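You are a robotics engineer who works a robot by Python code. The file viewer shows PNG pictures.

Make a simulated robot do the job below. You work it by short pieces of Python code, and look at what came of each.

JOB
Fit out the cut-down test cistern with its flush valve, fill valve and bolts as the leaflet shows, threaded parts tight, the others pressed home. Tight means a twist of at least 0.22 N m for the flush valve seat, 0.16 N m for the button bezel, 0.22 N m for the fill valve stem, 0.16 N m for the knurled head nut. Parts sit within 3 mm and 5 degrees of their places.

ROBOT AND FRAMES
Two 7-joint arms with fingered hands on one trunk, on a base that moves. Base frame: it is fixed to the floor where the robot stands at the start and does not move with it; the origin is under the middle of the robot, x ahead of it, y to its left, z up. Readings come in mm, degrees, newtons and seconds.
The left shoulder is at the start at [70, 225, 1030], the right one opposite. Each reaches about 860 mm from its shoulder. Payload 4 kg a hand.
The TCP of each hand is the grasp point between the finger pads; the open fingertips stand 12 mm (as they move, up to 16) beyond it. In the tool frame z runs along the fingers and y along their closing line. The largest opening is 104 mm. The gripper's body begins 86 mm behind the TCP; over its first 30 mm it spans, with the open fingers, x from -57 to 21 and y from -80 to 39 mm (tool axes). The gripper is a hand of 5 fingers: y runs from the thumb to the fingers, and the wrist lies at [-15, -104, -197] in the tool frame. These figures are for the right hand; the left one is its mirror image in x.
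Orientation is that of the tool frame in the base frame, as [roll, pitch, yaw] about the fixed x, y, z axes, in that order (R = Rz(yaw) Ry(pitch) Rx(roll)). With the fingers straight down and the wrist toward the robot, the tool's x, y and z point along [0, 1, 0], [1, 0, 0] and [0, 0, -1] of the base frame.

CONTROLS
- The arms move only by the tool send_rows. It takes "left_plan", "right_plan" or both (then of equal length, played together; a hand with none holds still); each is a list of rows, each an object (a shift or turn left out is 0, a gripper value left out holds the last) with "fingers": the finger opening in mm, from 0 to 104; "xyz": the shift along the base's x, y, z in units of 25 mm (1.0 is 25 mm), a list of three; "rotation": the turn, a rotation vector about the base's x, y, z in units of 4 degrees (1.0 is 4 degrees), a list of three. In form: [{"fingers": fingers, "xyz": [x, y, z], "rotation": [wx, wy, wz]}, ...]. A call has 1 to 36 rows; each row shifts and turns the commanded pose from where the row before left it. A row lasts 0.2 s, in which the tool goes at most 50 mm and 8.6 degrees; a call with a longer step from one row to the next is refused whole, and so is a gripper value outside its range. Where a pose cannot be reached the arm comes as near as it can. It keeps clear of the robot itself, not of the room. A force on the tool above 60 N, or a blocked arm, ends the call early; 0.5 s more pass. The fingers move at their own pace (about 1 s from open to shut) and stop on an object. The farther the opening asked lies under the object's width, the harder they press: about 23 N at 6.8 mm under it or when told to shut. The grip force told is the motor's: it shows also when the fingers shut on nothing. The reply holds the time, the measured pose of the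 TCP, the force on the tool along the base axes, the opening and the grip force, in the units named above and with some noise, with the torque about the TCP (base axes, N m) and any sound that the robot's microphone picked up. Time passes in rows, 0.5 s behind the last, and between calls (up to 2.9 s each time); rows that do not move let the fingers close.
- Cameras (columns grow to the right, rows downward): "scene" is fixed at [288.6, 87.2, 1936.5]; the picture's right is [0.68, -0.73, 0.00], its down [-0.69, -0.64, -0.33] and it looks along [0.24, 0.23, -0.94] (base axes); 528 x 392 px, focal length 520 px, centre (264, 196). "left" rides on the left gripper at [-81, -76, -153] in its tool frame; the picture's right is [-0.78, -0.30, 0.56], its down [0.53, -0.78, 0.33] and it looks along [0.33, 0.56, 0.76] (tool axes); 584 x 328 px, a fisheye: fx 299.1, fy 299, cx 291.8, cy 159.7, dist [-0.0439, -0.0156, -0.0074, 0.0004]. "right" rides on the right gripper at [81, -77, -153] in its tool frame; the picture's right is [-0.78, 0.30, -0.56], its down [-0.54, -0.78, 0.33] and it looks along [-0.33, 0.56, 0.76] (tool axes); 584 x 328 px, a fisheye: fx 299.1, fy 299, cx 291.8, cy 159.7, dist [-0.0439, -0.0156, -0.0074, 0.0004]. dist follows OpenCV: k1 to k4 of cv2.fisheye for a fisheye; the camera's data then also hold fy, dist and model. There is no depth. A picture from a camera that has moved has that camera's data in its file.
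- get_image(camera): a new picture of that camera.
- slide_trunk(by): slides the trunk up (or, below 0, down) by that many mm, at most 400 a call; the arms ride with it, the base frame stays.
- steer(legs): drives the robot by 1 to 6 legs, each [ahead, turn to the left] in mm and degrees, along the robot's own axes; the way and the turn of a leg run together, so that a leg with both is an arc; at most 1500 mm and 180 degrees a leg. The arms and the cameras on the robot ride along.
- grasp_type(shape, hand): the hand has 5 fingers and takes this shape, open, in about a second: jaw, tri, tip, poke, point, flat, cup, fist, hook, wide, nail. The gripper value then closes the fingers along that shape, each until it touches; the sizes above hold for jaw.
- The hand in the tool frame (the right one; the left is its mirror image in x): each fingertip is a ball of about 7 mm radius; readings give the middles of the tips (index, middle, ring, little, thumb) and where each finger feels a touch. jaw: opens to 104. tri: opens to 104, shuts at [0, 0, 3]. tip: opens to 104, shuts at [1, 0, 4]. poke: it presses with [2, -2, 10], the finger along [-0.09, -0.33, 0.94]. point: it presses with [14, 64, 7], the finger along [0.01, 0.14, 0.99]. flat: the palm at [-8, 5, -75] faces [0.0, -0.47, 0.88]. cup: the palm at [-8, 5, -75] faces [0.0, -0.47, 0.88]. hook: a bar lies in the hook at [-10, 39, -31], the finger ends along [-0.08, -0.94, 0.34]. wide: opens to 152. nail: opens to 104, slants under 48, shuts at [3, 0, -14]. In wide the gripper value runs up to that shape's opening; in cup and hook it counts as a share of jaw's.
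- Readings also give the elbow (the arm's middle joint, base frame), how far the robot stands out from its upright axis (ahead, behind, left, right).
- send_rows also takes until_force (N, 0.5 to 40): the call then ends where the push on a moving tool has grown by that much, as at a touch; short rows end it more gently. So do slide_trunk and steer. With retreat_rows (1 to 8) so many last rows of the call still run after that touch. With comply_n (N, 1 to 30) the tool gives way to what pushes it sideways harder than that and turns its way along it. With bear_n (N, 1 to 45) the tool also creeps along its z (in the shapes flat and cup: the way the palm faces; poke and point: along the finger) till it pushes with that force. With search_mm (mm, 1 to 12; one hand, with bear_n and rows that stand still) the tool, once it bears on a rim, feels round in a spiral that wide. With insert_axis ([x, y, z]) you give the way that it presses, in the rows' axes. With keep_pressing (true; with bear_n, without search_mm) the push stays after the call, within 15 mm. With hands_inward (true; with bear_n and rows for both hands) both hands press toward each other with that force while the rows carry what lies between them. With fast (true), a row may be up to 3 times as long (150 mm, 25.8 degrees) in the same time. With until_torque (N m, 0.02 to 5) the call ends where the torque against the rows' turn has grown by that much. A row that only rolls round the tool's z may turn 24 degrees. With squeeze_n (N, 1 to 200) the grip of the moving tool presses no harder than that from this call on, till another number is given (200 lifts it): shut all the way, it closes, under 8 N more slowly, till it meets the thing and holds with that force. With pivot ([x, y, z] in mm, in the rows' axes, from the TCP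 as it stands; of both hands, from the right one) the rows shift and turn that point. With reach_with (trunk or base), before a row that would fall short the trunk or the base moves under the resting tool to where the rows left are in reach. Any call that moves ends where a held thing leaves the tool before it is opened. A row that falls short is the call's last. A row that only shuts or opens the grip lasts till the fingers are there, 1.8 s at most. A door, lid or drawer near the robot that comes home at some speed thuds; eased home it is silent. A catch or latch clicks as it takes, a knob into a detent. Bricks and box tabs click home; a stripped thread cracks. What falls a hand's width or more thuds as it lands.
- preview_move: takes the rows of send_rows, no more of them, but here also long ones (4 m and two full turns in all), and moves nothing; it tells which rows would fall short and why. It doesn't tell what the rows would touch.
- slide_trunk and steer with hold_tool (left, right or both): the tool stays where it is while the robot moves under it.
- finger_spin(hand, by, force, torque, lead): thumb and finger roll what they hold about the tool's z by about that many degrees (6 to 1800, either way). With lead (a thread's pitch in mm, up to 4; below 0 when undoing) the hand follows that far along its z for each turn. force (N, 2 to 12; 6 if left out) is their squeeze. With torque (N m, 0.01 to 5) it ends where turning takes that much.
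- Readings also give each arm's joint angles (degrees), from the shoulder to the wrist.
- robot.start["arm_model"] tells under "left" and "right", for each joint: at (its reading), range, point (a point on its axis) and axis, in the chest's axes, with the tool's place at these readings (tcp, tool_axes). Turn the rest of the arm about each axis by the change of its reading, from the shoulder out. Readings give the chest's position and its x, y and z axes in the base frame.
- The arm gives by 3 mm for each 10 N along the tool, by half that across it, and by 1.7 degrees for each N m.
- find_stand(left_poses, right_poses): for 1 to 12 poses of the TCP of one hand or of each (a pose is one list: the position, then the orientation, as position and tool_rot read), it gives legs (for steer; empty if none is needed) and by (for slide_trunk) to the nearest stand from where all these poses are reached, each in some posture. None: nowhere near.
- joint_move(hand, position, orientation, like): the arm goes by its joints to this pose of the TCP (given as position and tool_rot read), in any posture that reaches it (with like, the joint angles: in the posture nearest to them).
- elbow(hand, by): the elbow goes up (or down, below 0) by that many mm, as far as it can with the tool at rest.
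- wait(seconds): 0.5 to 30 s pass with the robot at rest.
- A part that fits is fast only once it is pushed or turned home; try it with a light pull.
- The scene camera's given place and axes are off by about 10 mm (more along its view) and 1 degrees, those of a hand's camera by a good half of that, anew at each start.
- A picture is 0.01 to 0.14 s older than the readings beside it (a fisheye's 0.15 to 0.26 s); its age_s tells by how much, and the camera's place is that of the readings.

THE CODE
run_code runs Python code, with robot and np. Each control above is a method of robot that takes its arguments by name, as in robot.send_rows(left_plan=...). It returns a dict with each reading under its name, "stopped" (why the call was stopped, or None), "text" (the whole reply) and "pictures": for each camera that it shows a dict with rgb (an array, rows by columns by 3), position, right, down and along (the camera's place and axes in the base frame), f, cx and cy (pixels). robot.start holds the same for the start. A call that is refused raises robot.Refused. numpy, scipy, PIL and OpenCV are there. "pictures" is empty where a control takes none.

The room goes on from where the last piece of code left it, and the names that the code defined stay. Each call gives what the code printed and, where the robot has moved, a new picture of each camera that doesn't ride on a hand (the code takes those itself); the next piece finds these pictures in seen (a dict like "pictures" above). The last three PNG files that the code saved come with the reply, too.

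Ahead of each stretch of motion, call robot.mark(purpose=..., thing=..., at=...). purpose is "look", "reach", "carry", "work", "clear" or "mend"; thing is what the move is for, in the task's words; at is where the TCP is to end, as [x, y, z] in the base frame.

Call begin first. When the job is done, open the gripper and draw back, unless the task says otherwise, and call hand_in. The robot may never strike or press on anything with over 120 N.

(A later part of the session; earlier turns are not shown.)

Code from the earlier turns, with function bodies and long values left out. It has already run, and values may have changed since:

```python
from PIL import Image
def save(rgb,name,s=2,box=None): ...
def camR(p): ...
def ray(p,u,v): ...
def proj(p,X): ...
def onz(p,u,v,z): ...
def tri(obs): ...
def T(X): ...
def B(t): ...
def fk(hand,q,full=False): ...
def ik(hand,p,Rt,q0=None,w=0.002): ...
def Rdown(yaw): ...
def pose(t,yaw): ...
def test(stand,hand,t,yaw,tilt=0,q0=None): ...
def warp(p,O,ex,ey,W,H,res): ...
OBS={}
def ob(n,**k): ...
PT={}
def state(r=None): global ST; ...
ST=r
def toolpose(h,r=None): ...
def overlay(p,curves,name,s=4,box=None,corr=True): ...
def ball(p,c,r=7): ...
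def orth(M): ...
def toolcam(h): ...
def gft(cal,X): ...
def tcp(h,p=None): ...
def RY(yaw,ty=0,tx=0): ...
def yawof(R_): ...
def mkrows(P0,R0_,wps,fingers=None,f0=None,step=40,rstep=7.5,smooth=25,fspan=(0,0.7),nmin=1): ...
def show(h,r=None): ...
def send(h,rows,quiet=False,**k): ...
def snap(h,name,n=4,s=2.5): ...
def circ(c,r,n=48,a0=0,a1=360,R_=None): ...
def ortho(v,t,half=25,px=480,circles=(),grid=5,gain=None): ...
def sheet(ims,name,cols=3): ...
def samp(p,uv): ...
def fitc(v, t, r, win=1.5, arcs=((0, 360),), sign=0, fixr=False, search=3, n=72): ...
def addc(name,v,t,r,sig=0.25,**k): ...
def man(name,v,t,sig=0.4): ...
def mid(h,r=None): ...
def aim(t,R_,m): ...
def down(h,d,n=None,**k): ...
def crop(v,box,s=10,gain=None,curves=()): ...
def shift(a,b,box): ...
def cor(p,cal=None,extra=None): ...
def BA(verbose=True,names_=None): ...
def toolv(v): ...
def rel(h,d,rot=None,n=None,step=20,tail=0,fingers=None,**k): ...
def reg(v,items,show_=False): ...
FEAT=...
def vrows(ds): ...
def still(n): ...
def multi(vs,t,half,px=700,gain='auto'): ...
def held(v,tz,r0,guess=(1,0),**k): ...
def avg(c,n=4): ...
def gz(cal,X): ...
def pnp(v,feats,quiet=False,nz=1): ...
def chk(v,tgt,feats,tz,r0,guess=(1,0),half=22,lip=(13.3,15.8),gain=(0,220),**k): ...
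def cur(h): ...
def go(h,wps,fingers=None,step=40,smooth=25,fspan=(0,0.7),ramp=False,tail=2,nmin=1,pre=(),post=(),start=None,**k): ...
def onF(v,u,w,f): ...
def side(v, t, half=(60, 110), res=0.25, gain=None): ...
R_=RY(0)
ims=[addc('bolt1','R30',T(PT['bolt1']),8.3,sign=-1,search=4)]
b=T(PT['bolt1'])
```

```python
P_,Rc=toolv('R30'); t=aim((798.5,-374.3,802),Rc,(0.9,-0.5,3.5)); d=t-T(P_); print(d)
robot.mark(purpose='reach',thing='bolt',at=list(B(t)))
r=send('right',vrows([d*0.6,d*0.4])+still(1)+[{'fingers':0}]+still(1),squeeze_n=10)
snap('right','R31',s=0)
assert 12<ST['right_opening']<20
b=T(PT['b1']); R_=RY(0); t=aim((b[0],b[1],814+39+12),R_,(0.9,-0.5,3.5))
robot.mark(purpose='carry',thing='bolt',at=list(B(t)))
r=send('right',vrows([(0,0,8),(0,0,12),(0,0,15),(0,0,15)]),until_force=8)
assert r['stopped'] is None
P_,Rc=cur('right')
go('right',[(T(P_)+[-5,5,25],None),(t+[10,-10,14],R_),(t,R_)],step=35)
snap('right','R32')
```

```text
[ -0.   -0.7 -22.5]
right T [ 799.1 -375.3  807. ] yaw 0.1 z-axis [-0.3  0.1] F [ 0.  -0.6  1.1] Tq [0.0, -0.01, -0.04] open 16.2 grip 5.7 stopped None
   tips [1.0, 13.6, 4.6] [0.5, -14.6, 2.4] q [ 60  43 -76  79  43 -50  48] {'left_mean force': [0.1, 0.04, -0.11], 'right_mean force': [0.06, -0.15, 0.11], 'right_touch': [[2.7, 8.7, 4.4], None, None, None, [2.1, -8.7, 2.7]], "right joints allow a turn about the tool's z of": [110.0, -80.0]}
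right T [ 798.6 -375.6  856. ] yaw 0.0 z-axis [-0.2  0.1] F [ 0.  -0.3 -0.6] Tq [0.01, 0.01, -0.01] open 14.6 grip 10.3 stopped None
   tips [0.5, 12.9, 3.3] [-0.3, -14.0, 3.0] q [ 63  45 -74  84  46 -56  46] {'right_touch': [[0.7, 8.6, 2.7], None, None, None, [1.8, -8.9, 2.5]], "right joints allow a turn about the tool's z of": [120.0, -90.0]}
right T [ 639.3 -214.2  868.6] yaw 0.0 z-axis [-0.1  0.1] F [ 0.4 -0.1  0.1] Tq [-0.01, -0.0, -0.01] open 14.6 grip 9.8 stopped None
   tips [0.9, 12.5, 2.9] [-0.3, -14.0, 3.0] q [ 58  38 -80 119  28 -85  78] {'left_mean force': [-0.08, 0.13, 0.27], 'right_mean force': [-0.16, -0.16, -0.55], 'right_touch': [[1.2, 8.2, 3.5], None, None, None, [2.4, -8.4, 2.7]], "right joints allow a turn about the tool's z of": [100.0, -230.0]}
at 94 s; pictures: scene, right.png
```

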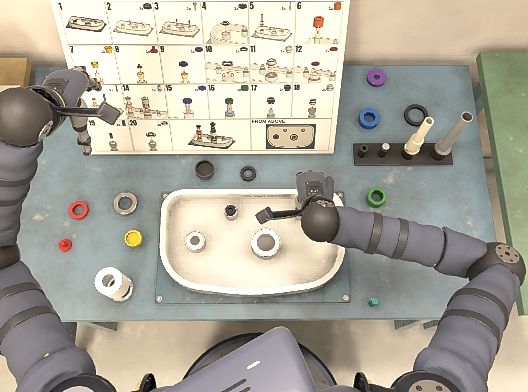

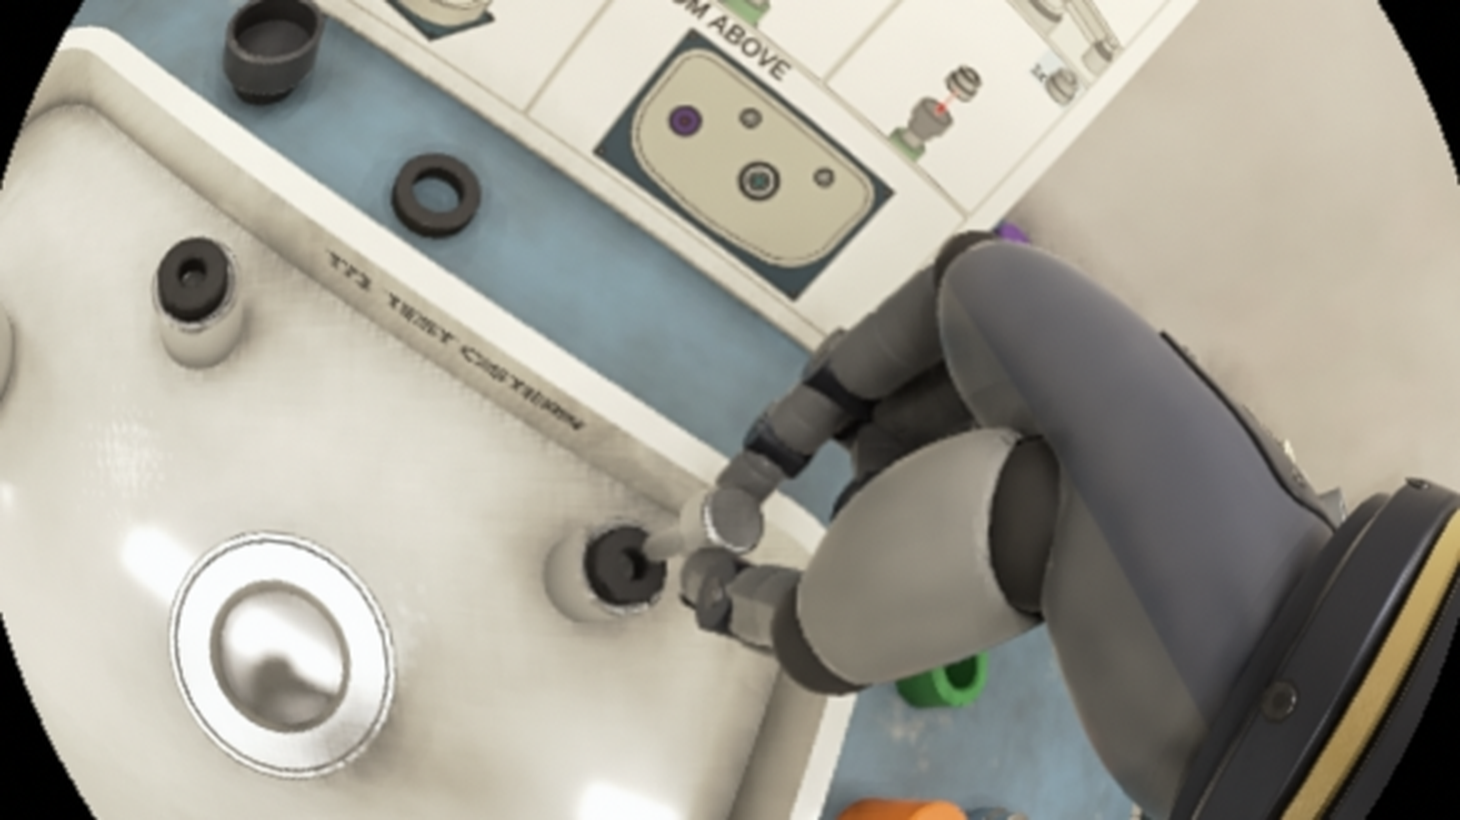

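```python
FEAT['w2']=(12,dict(search=2))
pnp('R32',['bossC','wash3'])
b=T(PT['b1']); P_,Rc=toolv('R32')
t2=held('R32',0.3,8.9,(1.5,0),search=2.5)
c=B(t2)
Image.fromarray(crop('R32',(225,175,320,250),14,None,[circ(c,9),circ(c-[0,0,11],9),circ(c-[0,0,40],4,24),circ(PT['b1']+[0,0,8],5,24),circ(PT['b1']+[0,0,8],12)])).save('a.png')
sheet([side('R32',(t2[0],t2[1],845),(25,45),0.1),ortho('R32',T(PT['b2'])+[0,0,8],22,px=900,circles=[(*(T(PT['b2'])+[0,0,8]),12),(*(T(PT['b2'])+[0,0,1]),15.8)],gain=(0,220))],'b.png',2)
```

```text
bossC [ 0.1 -0.1  0. ] r 20.87 rms 0.09
   wash3 [-0.2  0.1  0. ] r 18.98 rms 0.30
  shift [-0.3 -0.5  0.8] cost 4.1 tool [ 639.  -214.9  869.4]
R32 tool [ 639.  -214.9  869.4] part [ 639.9 -214.8  869.1] r 7.92 rms 0.42 in tool [0.1 0.9 0.3]
at 94 s; pictures: a.png, b.png
```

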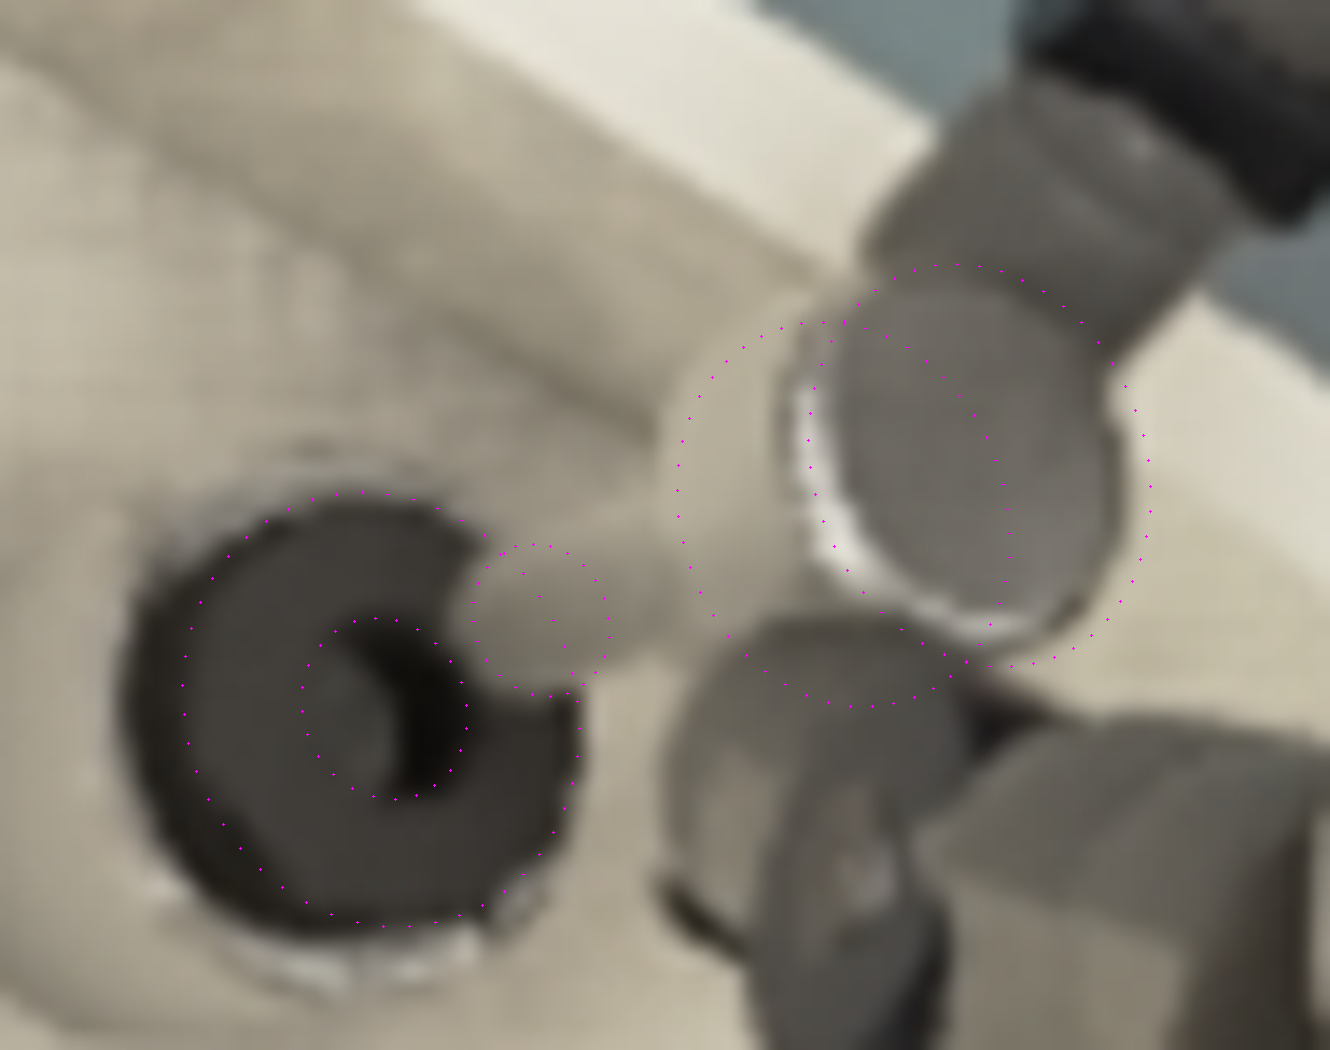

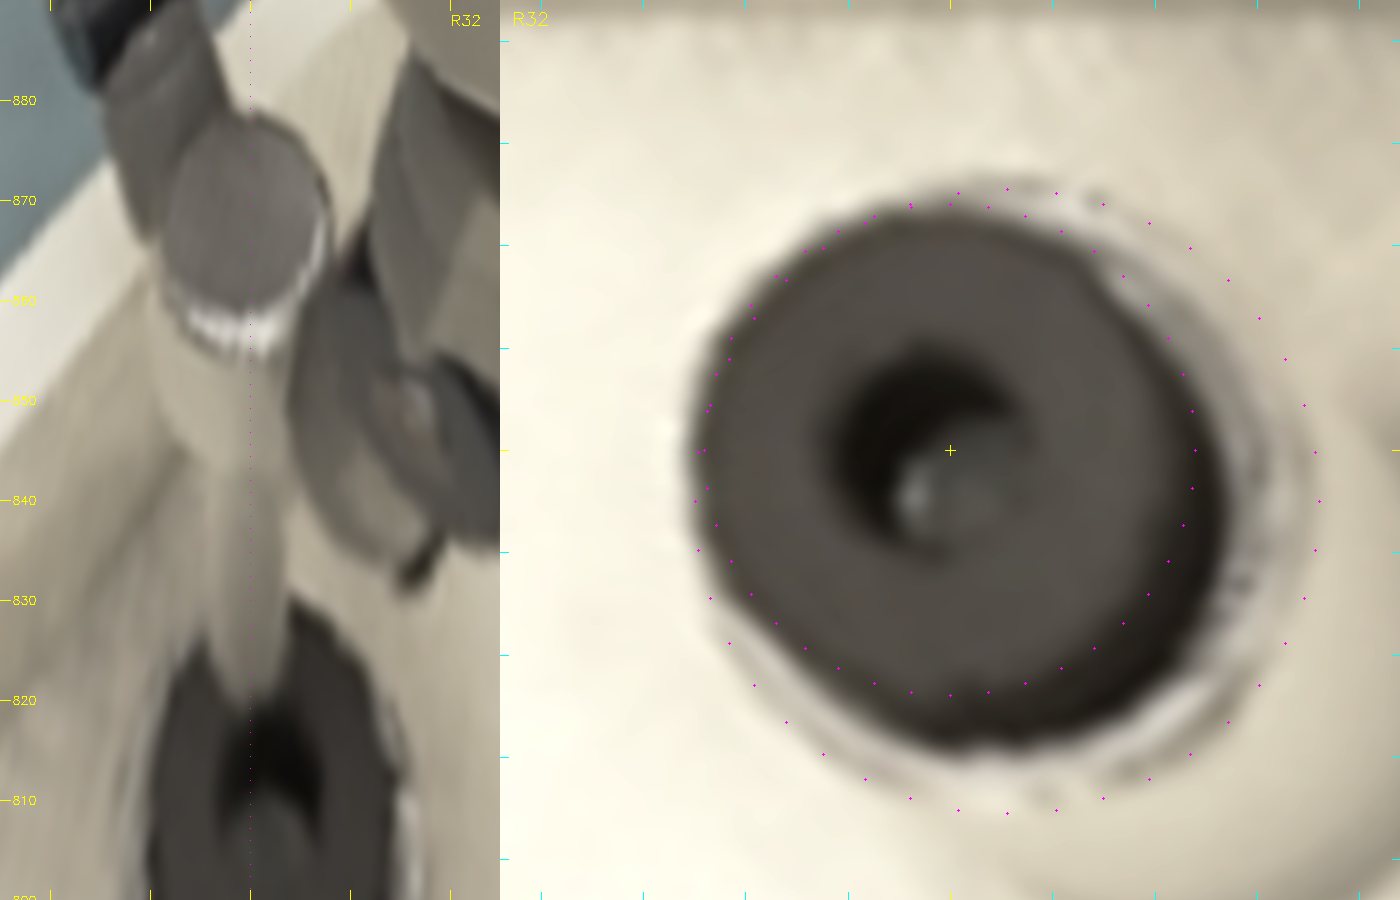

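```python
robot.mark(purpose='work',thing='bolt',at=list(B([637,-215.5,825])))
r=send('right',vrows([(-1.9,-0.6,-5),(0,0,-4)]+[(0,0,-3)]*14),until_force=4,squeeze_n=16)
r=state(robot.wait(seconds=0.5))
snap('right','R33',s=0); pnp('R33',['bossC'])
Image.fromarray(crop('R33',(225,175,320,250),10)).save('a.png')
```

```text
right T [ 634.8 -215.6  855.8] yaw 0.1 z-axis [-0.1  0.2] F [-0.6  0.1  0. ] Tq [-0.0, 0.04, 0.0] open 12.3 grip 15.9 stopped stopped in row 6 (right hand): the force on the tool changed by as much as was asked; the commanded pose now lies on the row's line, as far along as the tool got
   tips [1.8, 12.0, 3.9] [3.4, -12.7, 3.1] q [ 57  38 -80 118  26 -84  78] {'right_touch': [[2.4, 8.0, 4.6], None, None, None, [2.7, -9.1, 3.3]], "right joints allow a turn about the tool's z of": [100.0, -230.0], 'stopped in row 6 (right hand)': "the force on the tool changed by as much as was asked; the commanded pose now lies on the row's line, as far along as the tool got"}
   bossC [-0.1 -0.   0. ] r 20.81 rms 0.11
  shift [1.  0.2 0. ] cost 2.3 tool [ 635.9 -215.3  856. ]
at 96 s; pictures: scene, a.png
```

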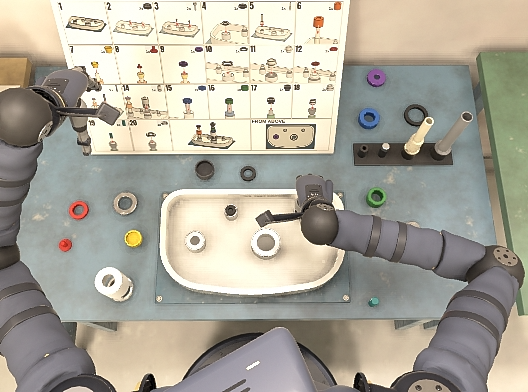

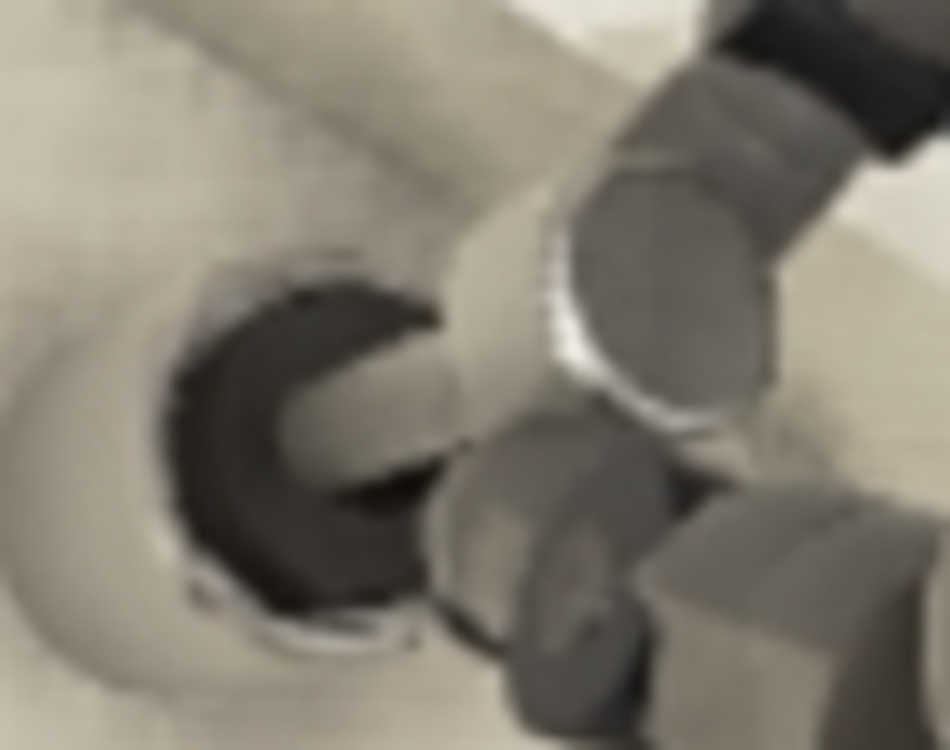

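```python
b=T(PT['b1'])
t2=held('R33',0.3,8.5,(2,0),search=2.5)
t3,r3,e=fitc('R33',b+[-1,3,8.3],4,arcs=[(50,230)],sign=-1,search=2,fixr=True); print('tip',t3-b,e)
t4,r4,e=fitc('R33',b+[0,0,8],12,arcs=[(-10,40),(-150,-110)],search=1,fixr=True); print('washer',t4-b,e)
sheet([ortho('R33',b+[0,0,8.3],20,px=800,circles=[(*(b+[0,0,8]),12),(*(b+[0,0,8]),5),(*t3,4)],gain=(0,200)),ortho('R33',t2,20,px=800,circles=[(*t2,9)])],'a.png',2)
```

```text
R33 tool [ 635.9 -215.3  856. ] part [ 638.5 -212.5  855.7] r 7.72 rms 0.47 in tool [2.8 2.6 0.3]
tip [-1.4  3.1  8.3] 0.11756520192287581
washer [-0.3  0.2  8. ] 0.2693817440418623
at 96 s; pictures: a.png
```

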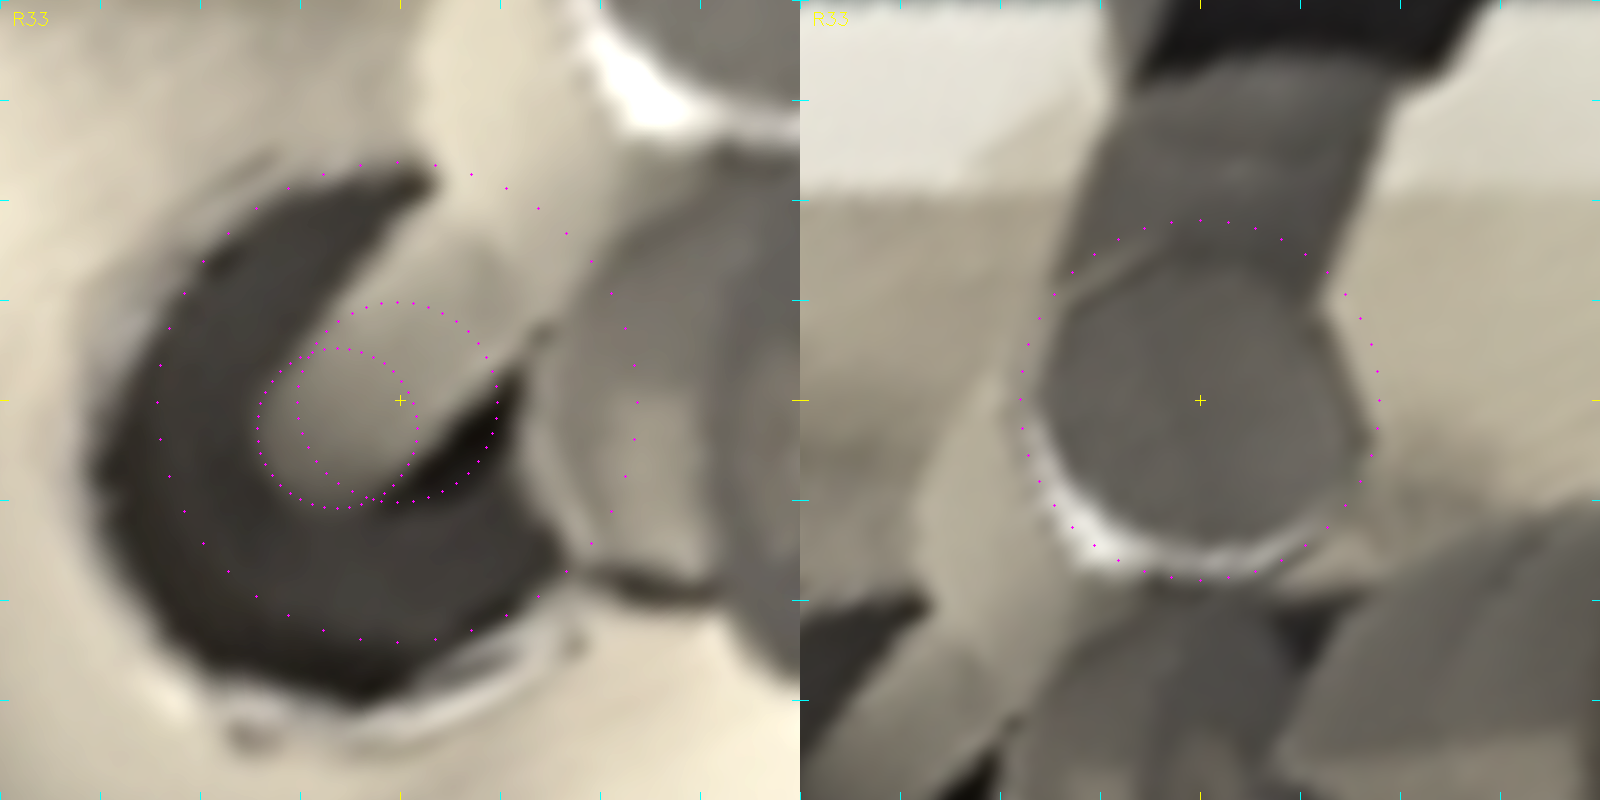

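```python
r=send('right',vrows([(0,0,1.5),(1.2,-3.0,0),(0,0,-2),(0,0,-3),(0,0,-3)]+[(-0.3,0.1,-3)]*6+[(0,0,-3)]*5),until_force=4)
r=state(robot.wait(seconds=0.5))
snap('right','R34',s=0); pnp('R34',['bossC']); held('R34',0.3,8.5,(2,1),search=2.5)
Image.fromarray(crop('R34',(225,175,320,250),10)).save('a.png')
```

```text
right T [ 636.6 -217.9  826.6] yaw -0.1 z-axis [-0.   0.1] F [ 2.6 -0.8  1.1] Tq [-0.02, -0.05, -0.03] open 11.6 grip 15.3 stopped stopped in row 15 (right hand): the force on the tool changed by as much as was asked; the commanded pose now lies on the row's line, as far along as the tool got
   tips [1.8, 12.0, 3.9] [1.5, -12.8, 2.8] q [ 53  38 -81 115  22 -80  79] {'right_touch': [[1.8, 9.1, 4.4], None, None, None, [1.7, -8.2, 3.4]], "right joints allow a turn about the tool's z of": [100.0, -230.0], 'stopped in row 15 (right hand)': "the force on the tool changed by as much as was asked; the commanded pose now lies on the row's line, as far along as the tool got"}
   bossC [0. 0. 0.] r 21.02 rms 0.09
  shift [-0.4 -0.2 -0. ] cost 0.5 tool [ 636.2 -218.1  826.5]
R34 tool [ 636.2 -218.1  826.5] part [ 637.6 -215.1  826.2] r 8.68 rms 0.41 in tool [3.  1.3 0.3]
at 100 s; pictures: scene, a.png
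```

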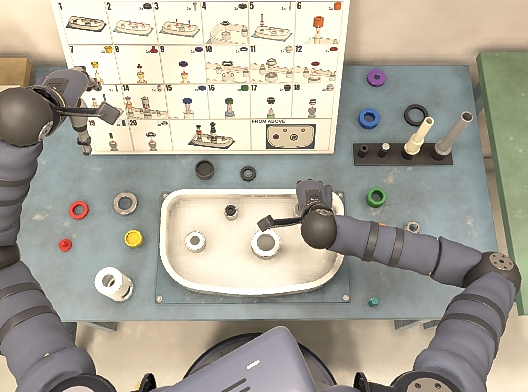

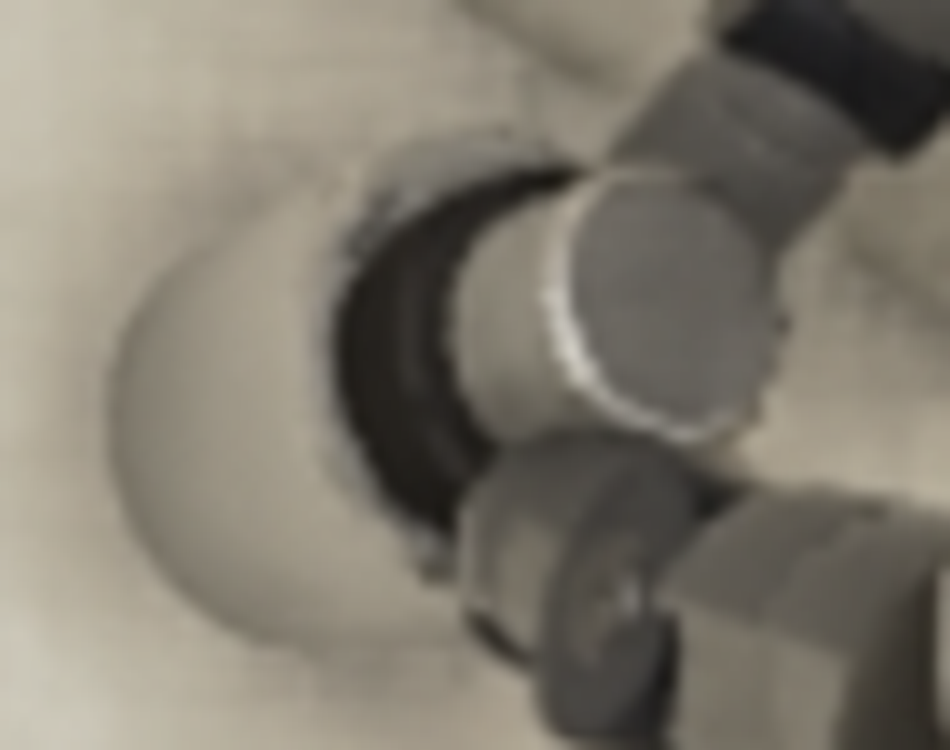

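```python
r=send('right',vrows([(0.8,0,0)])+still(7),bear_n=15)
snap('right','R35',s=0); pnp('R35',['bossC'],True); held('R35',0.3,8.5,(2,1),search=2.5)
r=send('right',vrows([(0,0,3)]*4+[(0,0,1)])+still(3))
snap('right','R36',s=0); pnp('R36',['bossC'],True); held('R36',0.3,8.5,(2,1),search=2.5)
sheet([crop(v,(235,175,320,250),6) for v in ('R34','R35','R36')],'a.png')
```

```text
right T [ 637.7 -219.5  824.1] yaw -0.2 z-axis [0.5 0.2] F [ 1.1 -5.3 14.9] Tq [0.02, -0.01, -0.1] open 12.7 grip 15.5 stopped None
   tips [5.4, 12.1, 4.0] [2.1, -13.3, 2.1] q [ 53  38 -81 115  21 -80  79] {'left_mean force': [0.12, 0.38, -0.06], 'right_mean force': [2.31, -2.05, 13.46], 'right_touch': [[5.7, 9.3, 5.1], None, None, None, [2.2, -10.7, 3.6]], "right joints allow a turn about the tool's z of": [100.0, -230.0]}
  shift [-0.9  1.3  0. ] cost 6.1 tool [ 636.8 -218.   824.1]
R35 tool [ 636.8 -218.   824.1] part [ 638.4 -216.6  823.8] r 8.18 rms 0.35 in tool [1.4 1.6 0.3]
right T [ 636.7 -221.8  826.7] yaw -0.2 z-axis [-0.2 -0.4] F [ 2.  -9.7  0.4] Tq [-0.08, -0.04, -0.03] open 11.4 grip 16.3 stopped None
   tips [2.6, 8.9, 3.5] [2.8, -9.2, 2.7] q [ 53  38 -81 116  22 -81  78] {'left_mean force': [-0.16, -0.12, 0.02], 'right_mean force': [4.71, -3.77, -0.5], 'right_touch': [[5.3, 10.1, 8.2], None, None, None, [5.1, -5.6, 1.6]], "right joints allow a turn about the tool's z of": [100.0, -230.0]}
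  shift [-0.6  1.   0. ] cost 3.4 tool [ 636.  -220.7  826.7]
R36 tool [ 636.  -220.7  826.7] part [ 639.5 -214.9  826.4] r 8.80 rms 0.46 in tool [5.8 3.5 0.3]
at 105 s; pictures: scene, a.png
```

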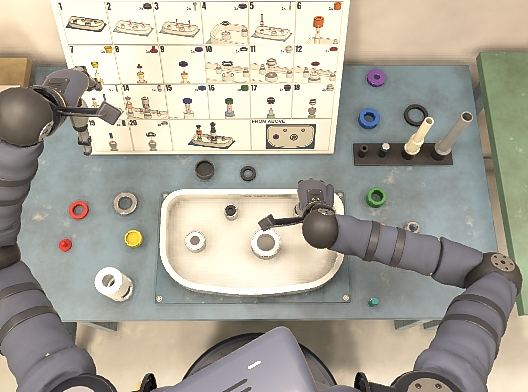

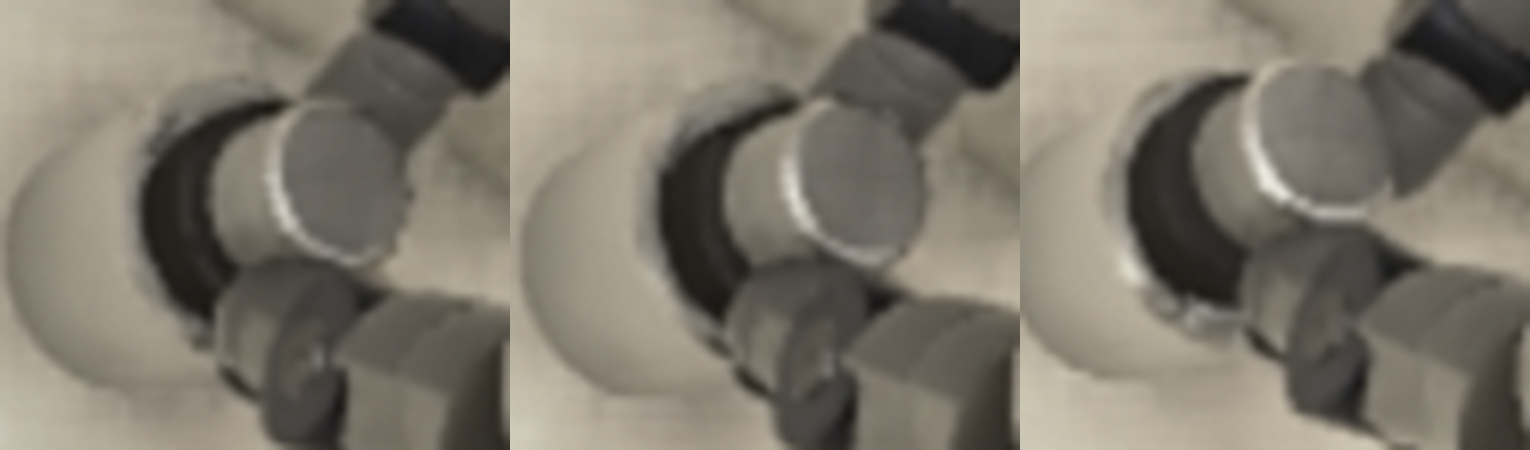

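```python
r=send('right',[{'fingers':28}]+vrows([(0.5,2,7),(0,1,8)])+still(2))
snap('right','R37',s=0); pnp('R37',['bossC'],True); b=T(PT['b1'])
t2,r2,e=fitc('R37',b+[0,0,19],8.7,search=2.5); print(t2-b,r2,e)
sheet([crop('R37',(225,180,305,260),10,None,[circ(PT['b1']+[0,0,19],9),circ(PT['b1']+[0,0,8],9),circ(PT['b1']+[0,0,8],12)]),side('R37',b+[0,0,12],(20,40),0.1)[:800]],'a.png',2)
```

```text
right T [ 637.2 -215.2  843.9] yaw -0.0 z-axis [-0.  -0.1] F [ 0.3  0.6 -0.9] Tq [-0.04, 0.02, -0.02] open 28.3 grip 0.0 stopped None
   tips [0.3, 20.3, 3.6] [0.2, -22.5, 3.1] q [ 54  38 -79 117  24 -83  78] {'left_mean force': [-0.32, -0.04, 0.06], 'right_mean force': [0.06, 0.05, 0.15], "right joints allow a turn about the tool's z of": [100.0, -230.0]}
  shift [-0.4  0.2 -0. ] cost 0.4 tool [ 636.8 -215.   843.8]
[ 0.6  0.3 19. ] 8.112421262297 0.3801234782429702
at 107 s; pictures: scene, a.png
```

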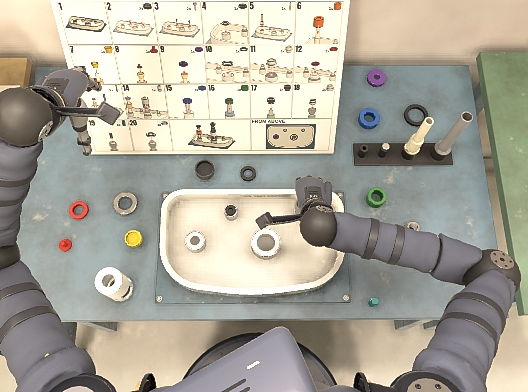

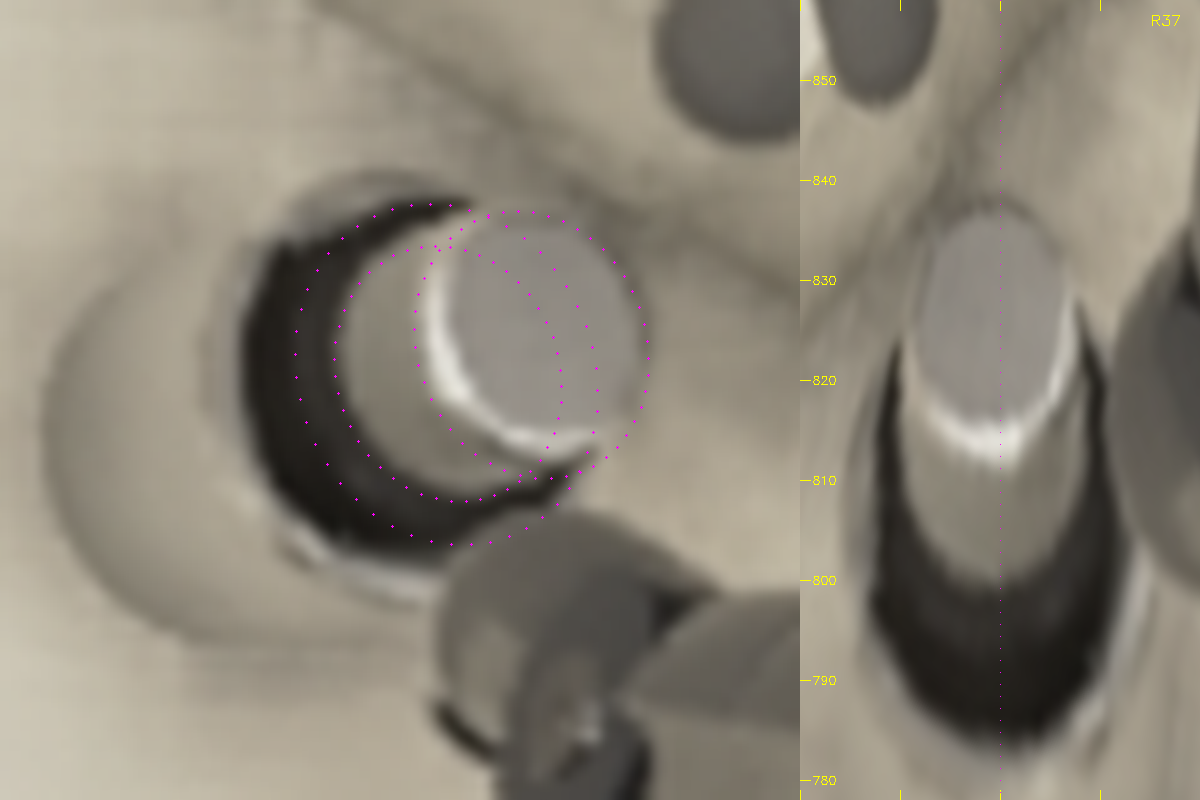

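```python
P_,Rc=toolv('R37'); t=aim(b+[0.4,0.2,15],Rc,(0.6,-0.6,3.5)); d=t-T(P_); print(d)
r=send('right',vrows([d*0.6,d*0.4])+still(1)+[{'fingers':0}]+still(2),squeeze_n=8)
r=send('right',vrows([(0,0,1.5)]*3)+still(3))
snap('right','R38',s=0); pnp('R38',['bossC'],True); held('R38',0.3,8.5,(1,0),search=2.5)
sheet([crop('R38',(235,175,315,255),10,None,[circ(PT['b1']+[0,0,19],9),circ(PT['b1']+[0,0,8],9),circ(PT['b1']+[0,0,8],12)])],'a.png',2)
```

```text
[  1.1   0.1 -19.2]
right T [ 637.2 -215.4  825.5] yaw -0.0 z-axis [ 0.1 -0. ] F [ 0.2 -1.3  2.1] Tq [-0.01, 0.02, 0.0] open 13.6 grip 6.0 stopped None
   tips [0.7, 13.2, 4.0] [0.5, -15.8, 2.8] q [ 53  38 -80 115  22 -81  78] {'left_mean force': [-0.16, 0.2, 0.02], 'right_mean force': [0.8, 0.05, 0.78], 'right_touch': [[2.6, 8.5, 6.4], None, None, None, [1.0, -11.4, 5.3]], "right joints allow a turn about the tool's z of": [100.0, -230.0]}
right T [ 637.8 -215.   828.3] yaw -0.1 z-axis [-0.1  0. ] F [ 0.4 -0.4 -0.3] Tq [0.02, -0.04, -0.01] open 10.7 grip 3.3 stopped None
   tips [0.9, 12.5, 5.2] [0.2, -16.1, 3.1] q [ 53  38 -80 115  22 -81  78] {'left_mean force': [0.04, -0.26, 0.0], 'right_mean force': [0.84, -0.05, -0.44], 'right_touch': [[1.0, 7.2, 4.1], None, None, None, [1.2, -10.2, 3.1]], "right joints allow a turn about the tool's z of": [100.0, -230.0]}
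  shift [-0.1  0.4  0. ] cost 0.4 tool [ 637.6 -214.6  828.3]
R38 tool [ 637.6 -214.6  828.3] part [ 637.7 -213.4  828. ] r 8.07 rms 0.50 in tool [1.2 0.  0.3]
at 110 s; pictures: scene, a.png
```

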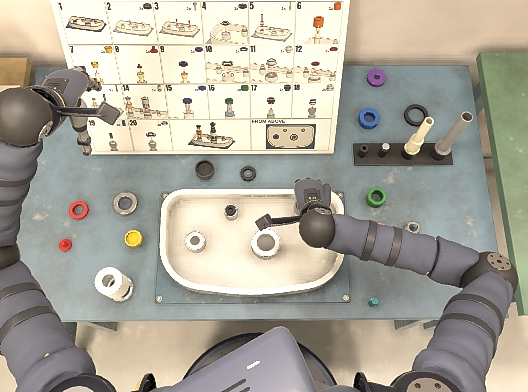

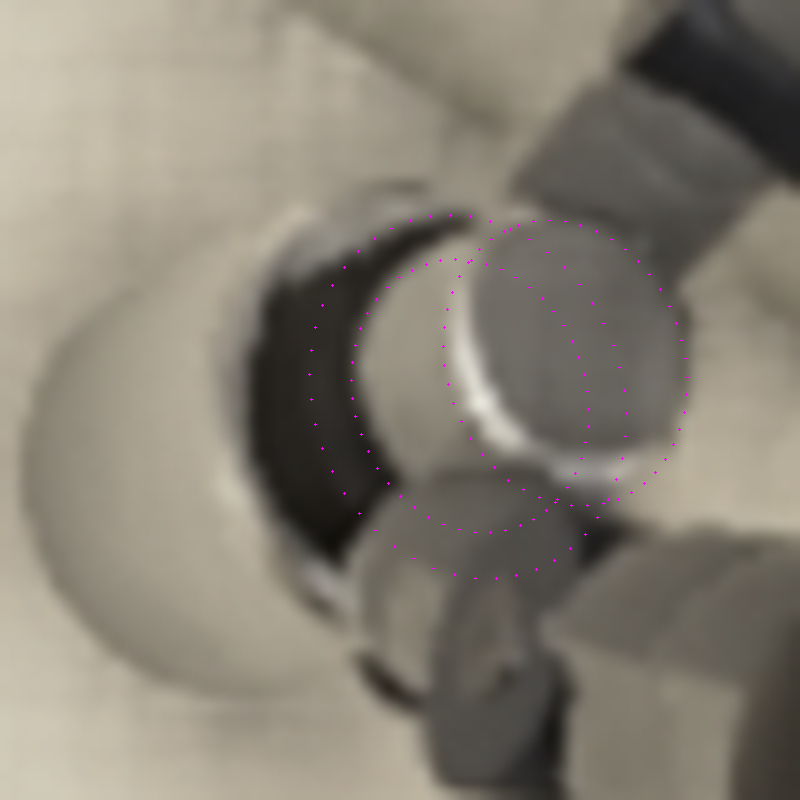

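```python
r=send('right',[{'fingers':20}]+vrows([(0,0,-2.5)])+[{'fingers':0}]+still(5),squeeze_n=11)
snap('right','R39',s=0); pnp('R39',['bossC'],True)
r=send('right',vrows([(0,0,1.5)]*4),until_force=3)
r=state(robot.wait(seconds=0.5)); show('right')
snap('right','R40',s=0); pnp('R40',['bossC'],True)
sheet([crop(v,(235,175,315,255),8,None,[circ(PT['b1']+[0,0,19],9),circ(PT['b1']+[0,0,8],9),circ(PT['b1']+[0,0,8],12)]) for v in ('R39','R40')],'a.png',2)
```

```text
right T [ 638.1 -214.1  826.5] yaw 0.1 z-axis [-0. -0.] F [-0.3 -0.   0.8] Tq [-0.02, -0.05, 0.01] open 12.9 grip 11.1 stopped None
   tips [2.2, 13.5, 4.0] [0.0, -14.2, 3.6] q [ 53  38 -80 115  22 -81  78] {'left_mean force': [0.0, 0.15, -0.02], 'right_mean force': [0.74, -0.05, 0.11], 'right_touch': [[2.8, 8.4, 3.9], None, None, None, [0.7, -9.6, 3.3]], "right joints allow a turn about the tool's z of": [100.0, -230.0]}
  shift [-0.4 -0.2 -0. ] cost 0.5 tool [ 637.6 -214.3  826.5]
right T [ 638.3 -214.2  832.4] yaw -0.0 z-axis [-0.1 -0. ] F [ 0.1  0.5 -0.3] Tq [0.01, -0.01, 0.01] open 12.0 grip 10.9 stopped None
   tips [2.2, 13.5, 4.0] [0.5, -13.8, 3.2] q [ 53  38 -80 116  22 -82  78] {'right_touch': [[2.0, 9.2, 4.4], None, None, None, [1.1, -9.2, 2.8]], "right joints allow a turn about the tool's z of": [100.0, -230.0]}
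right T [ 638.3 -214.2  832.4] yaw -0.0 z-axis [-0.1 -0. ] F [ 0.2 -0.5 -0.1] Tq [-0.04, 0.03, -0.01] open 12.0 grip 11.1 stopped None
   tips [2.2, 13.5, 4.0] [0.5, -13.8, 3.2] q [ 53  38 -80 116  22 -82  78] {'left_mean force': [-0.11, 0.25, 0.15], 'right_mean force': [0.46, 0.13, -0.92], 'right_touch': [[2.3, 9.3, 4.3], None, None, None, [1.1, -9.3, 3.0]]}
  shift [-0.5 -0.2 -0. ] cost 0.6 tool [ 637.8 -214.4  832.4]
at 115 s; pictures: scene, a.png
```

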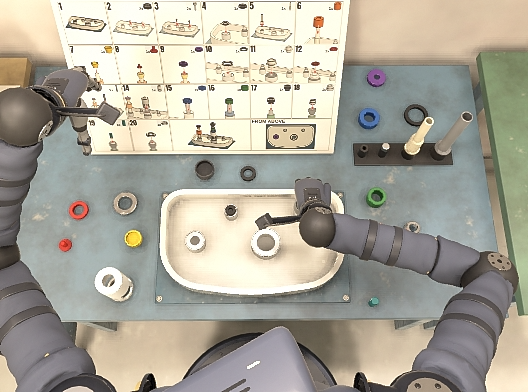

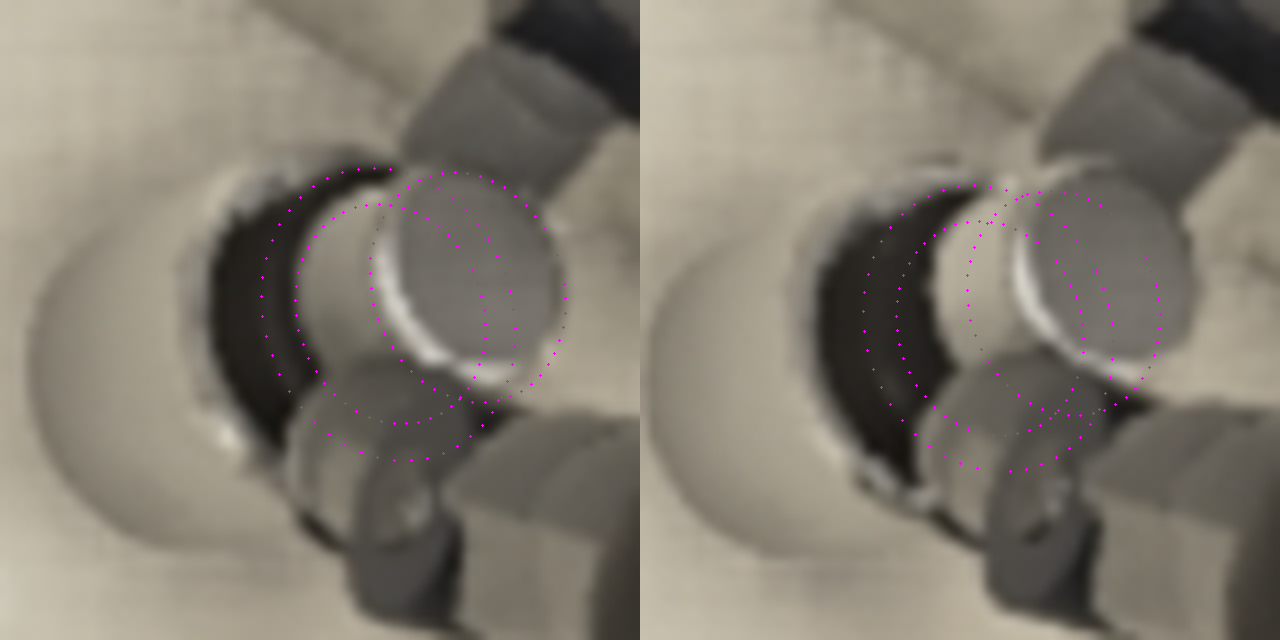

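```python
r=send('right',vrows([(0,0,-2)]*5),until_force=3)
r=send('right',[{'fingers':26}]+vrows([(0,0,7),(0,0,7)])+[{'fingers':0}]+still(1),squeeze_n=12)
snap('right','R41',s=0); pnp('R41',['bossC'],True)
P_,Rc=toolv('R41'); t=aim(b+[0.3,0,19+7+1.5],Rc,mid('right')); d=t-T(P_); print(d)
r=send('right',vrows([d])+still(12),bear_n=35)
snap('right','R42',s=0); pnp('R42',['bossC'],True)
sheet([crop(v,(235,175,315,255),8,None,[circ(PT['b1']+[0,0,19],9),circ(PT['b1']+[0,0,8],9),circ(PT['b1']+[0,0,8],12)]) for v in ('R41','R42')],'a.png',2)
```

```text
right T [ 638.  -215.   825.9] yaw -0.0 z-axis [-0.1 -0.1] F [ 0.3 -0.6  0.8] Tq [0.01, 0.01, 0.05] open 12.0 grip 10.9 stopped stopped in row 5 (right hand): the force on the tool changed by as much as was asked; the commanded pose now lies on the row's line, as far along as the tool got
   tips [2.2, 13.5, 4.0] [1.6, -13.3, 2.7] q [ 52  37 -80 115  22 -81  78] {'right_touch': [[1.7, 8.9, 3.8], None, None, None, [2.0, -9.2, 2.9]], "right joints allow a turn about the tool's z of": [100.0, -230.0], 'stopped in row 5 (right hand)': "the force on the tool changed by as much as was asked; the commanded pose now lies on the row's line, as far along as the tool got"}
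right T [ 638.  -214.5  841.1] yaw 0.0 z-axis [ 0.1 -0. ] F [ 0.8 -0.   1.2] Tq [0.02, -0.03, 0.01] open 0.0 grip 4.7 stopped None
   tips [2.2, 3.9, 4.6] [0.0, -6.9, 3.1] q [ 54  38 -79 116  23 -83  77] {'left_mean force': [0.35, 0.21, -0.05], 'right_mean force': [0.32, -0.43, 0.1], "right joints allow a turn about the tool's z of": [100.0, -230.0]}
  shift [-0.1  0.4  0. ] cost 0.4 tool [ 637.9 -214.1  841.1]
[ 0.9 -1.5 -3.6]
right T [ 638.7 -213.8  837.8] yaw 0.1 z-axis [0.8 0.5] F [-4.5 -0.7 35.5] Tq [-0.02, 0.32, -0.02] open 0.0 grip 12.0 stopped None
   tips [2.7, 2.7, 4.0] [-2.1, -8.3, 3.3] q [ 53  38 -78 115  22 -81  77] {'left_mean force': [0.15, 0.12, -0.1], 'right_mean force': [-2.4, -2.84, 32.29], 'right_touch': [[0.8, 5.3, 10.4], None, None, None, [-0.4, -8.2, 10.4]], "right joints allow a turn about the tool's z of": [100.0, -230.0]}
  shift [0.1 0.6 0. ] cost 0.8 tool [ 638.8 -213.2  837.8]
at 123 s; pictures: scene, a.png
```

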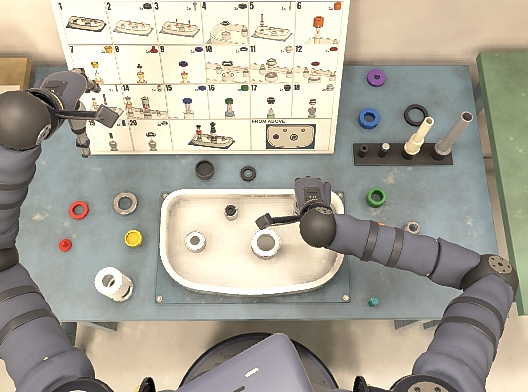

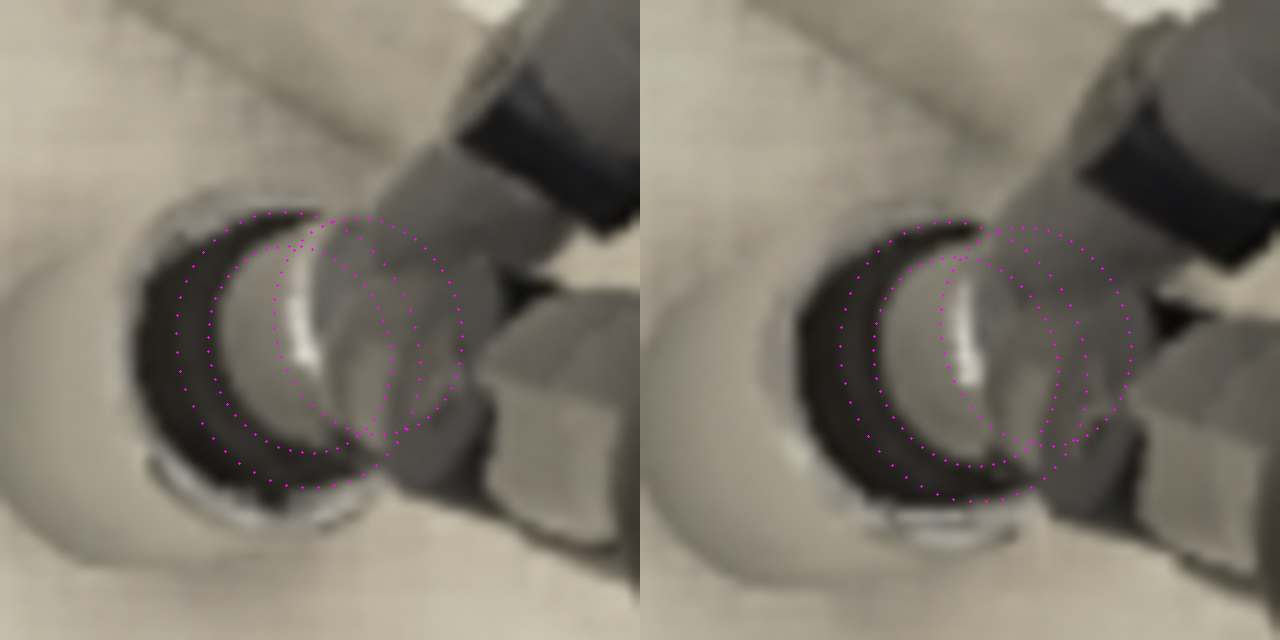

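```python
r=send('right',vrows([(0,0,10),(0,0,10),(0,0,5)])+[{'fingers':26}]+still(1))
snap('right','R43',s=0); pnp('R43',['bossC'],True)
P_,Rc=toolv('R43'); t=aim(b+[0.3,0,17],Rc,(0.8,-0.6,3.5)); d=t-T(P_); print(d)
r=send('right',vrows([d*0.6,d*0.4])+[{'fingers':0}]+still(5),squeeze_n=11)
r=send('right',vrows([(0,0,1.5)]*3)+still(3))
snap('right','R44',s=0); pnp('R44',['bossC'],True)
sheet([crop(v,(235,175,315,255),8,None,[circ(PT['b1']+[0,0,20],9),circ(PT['b1']+[0,0,8],9),circ(PT['b1']+[0,0,8],12)]) for v in ('R43','R44')],'a.png',2)
```

```text
right T [ 638.5 -214.7  842.3] yaw 0.2 z-axis [ 0.2 -0. ] F [-0.3 -0.1 -0.7] Tq [-0.03, -0.03, -0.01] open 26.4 grip 0.0 stopped None
   tips [0.2, 19.9, 4.7] [0.2, -21.0, 3.5] q [ 53  38 -78 116  23 -83  76] {'left_mean force': [0.16, 0.01, 0.16], 'right_mean force': [0.25, -0.2, -0.03], "right joints allow a turn about the tool's z of": [100.0, -230.0]}
  shift [ 0.3 -0.8 -0. ] cost 1.8 tool [ 638.9 -215.6  842.4]
[ -1.    0.4 -15.8]
right T [ 638.1 -215.7  826.8] yaw 0.2 z-axis [0.2 0.1] F [ 0.1  0.1 -0.4] Tq [0.01, 0.01, 0.05] open 13.9 grip 5.1 stopped None
   tips [1.4, 13.6, 4.4] [0.0, -14.0, 3.3] q [ 52  38 -78 115  21 -81  77] {'left_mean force': [0.11, -0.05, -0.01], 'right_mean force': [-0.11, -0.42, 0.32], 'right_touch': [[1.3, 9.2, 3.9], None, None, None, [0.8, -8.1, 2.8]], "right joints allow a turn about the tool's z of": [100.0, -230.0]}
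right T [ 637.7 -214.9  831.9] yaw 0.1 z-axis [ 0.2 -0. ] F [-0.3  0.7 -0.4] Tq [0.04, 0.01, 0.05] open 13.9 grip 4.7 stopped None
   tips [1.4, 13.6, 4.4] [0.0, -14.0, 3.3] q [ 52  38 -78 116  22 -82  77] {'left_mean force': [0.06, 0.03, -0.08], 'right_mean force': [-0.1, -0.17, -0.51], 'right_touch': [[1.6, 10.0, 5.0], None, None, None, [0.7, -8.3, 3.8]], "right joints allow a turn about the tool's z of": [100.0, -230.0]}
  shift [ 0.4 -0.7 -0. ] cost 1.5 tool [ 638.1 -215.7  831.9]
at 129 s; pictures: scene, a.png
```

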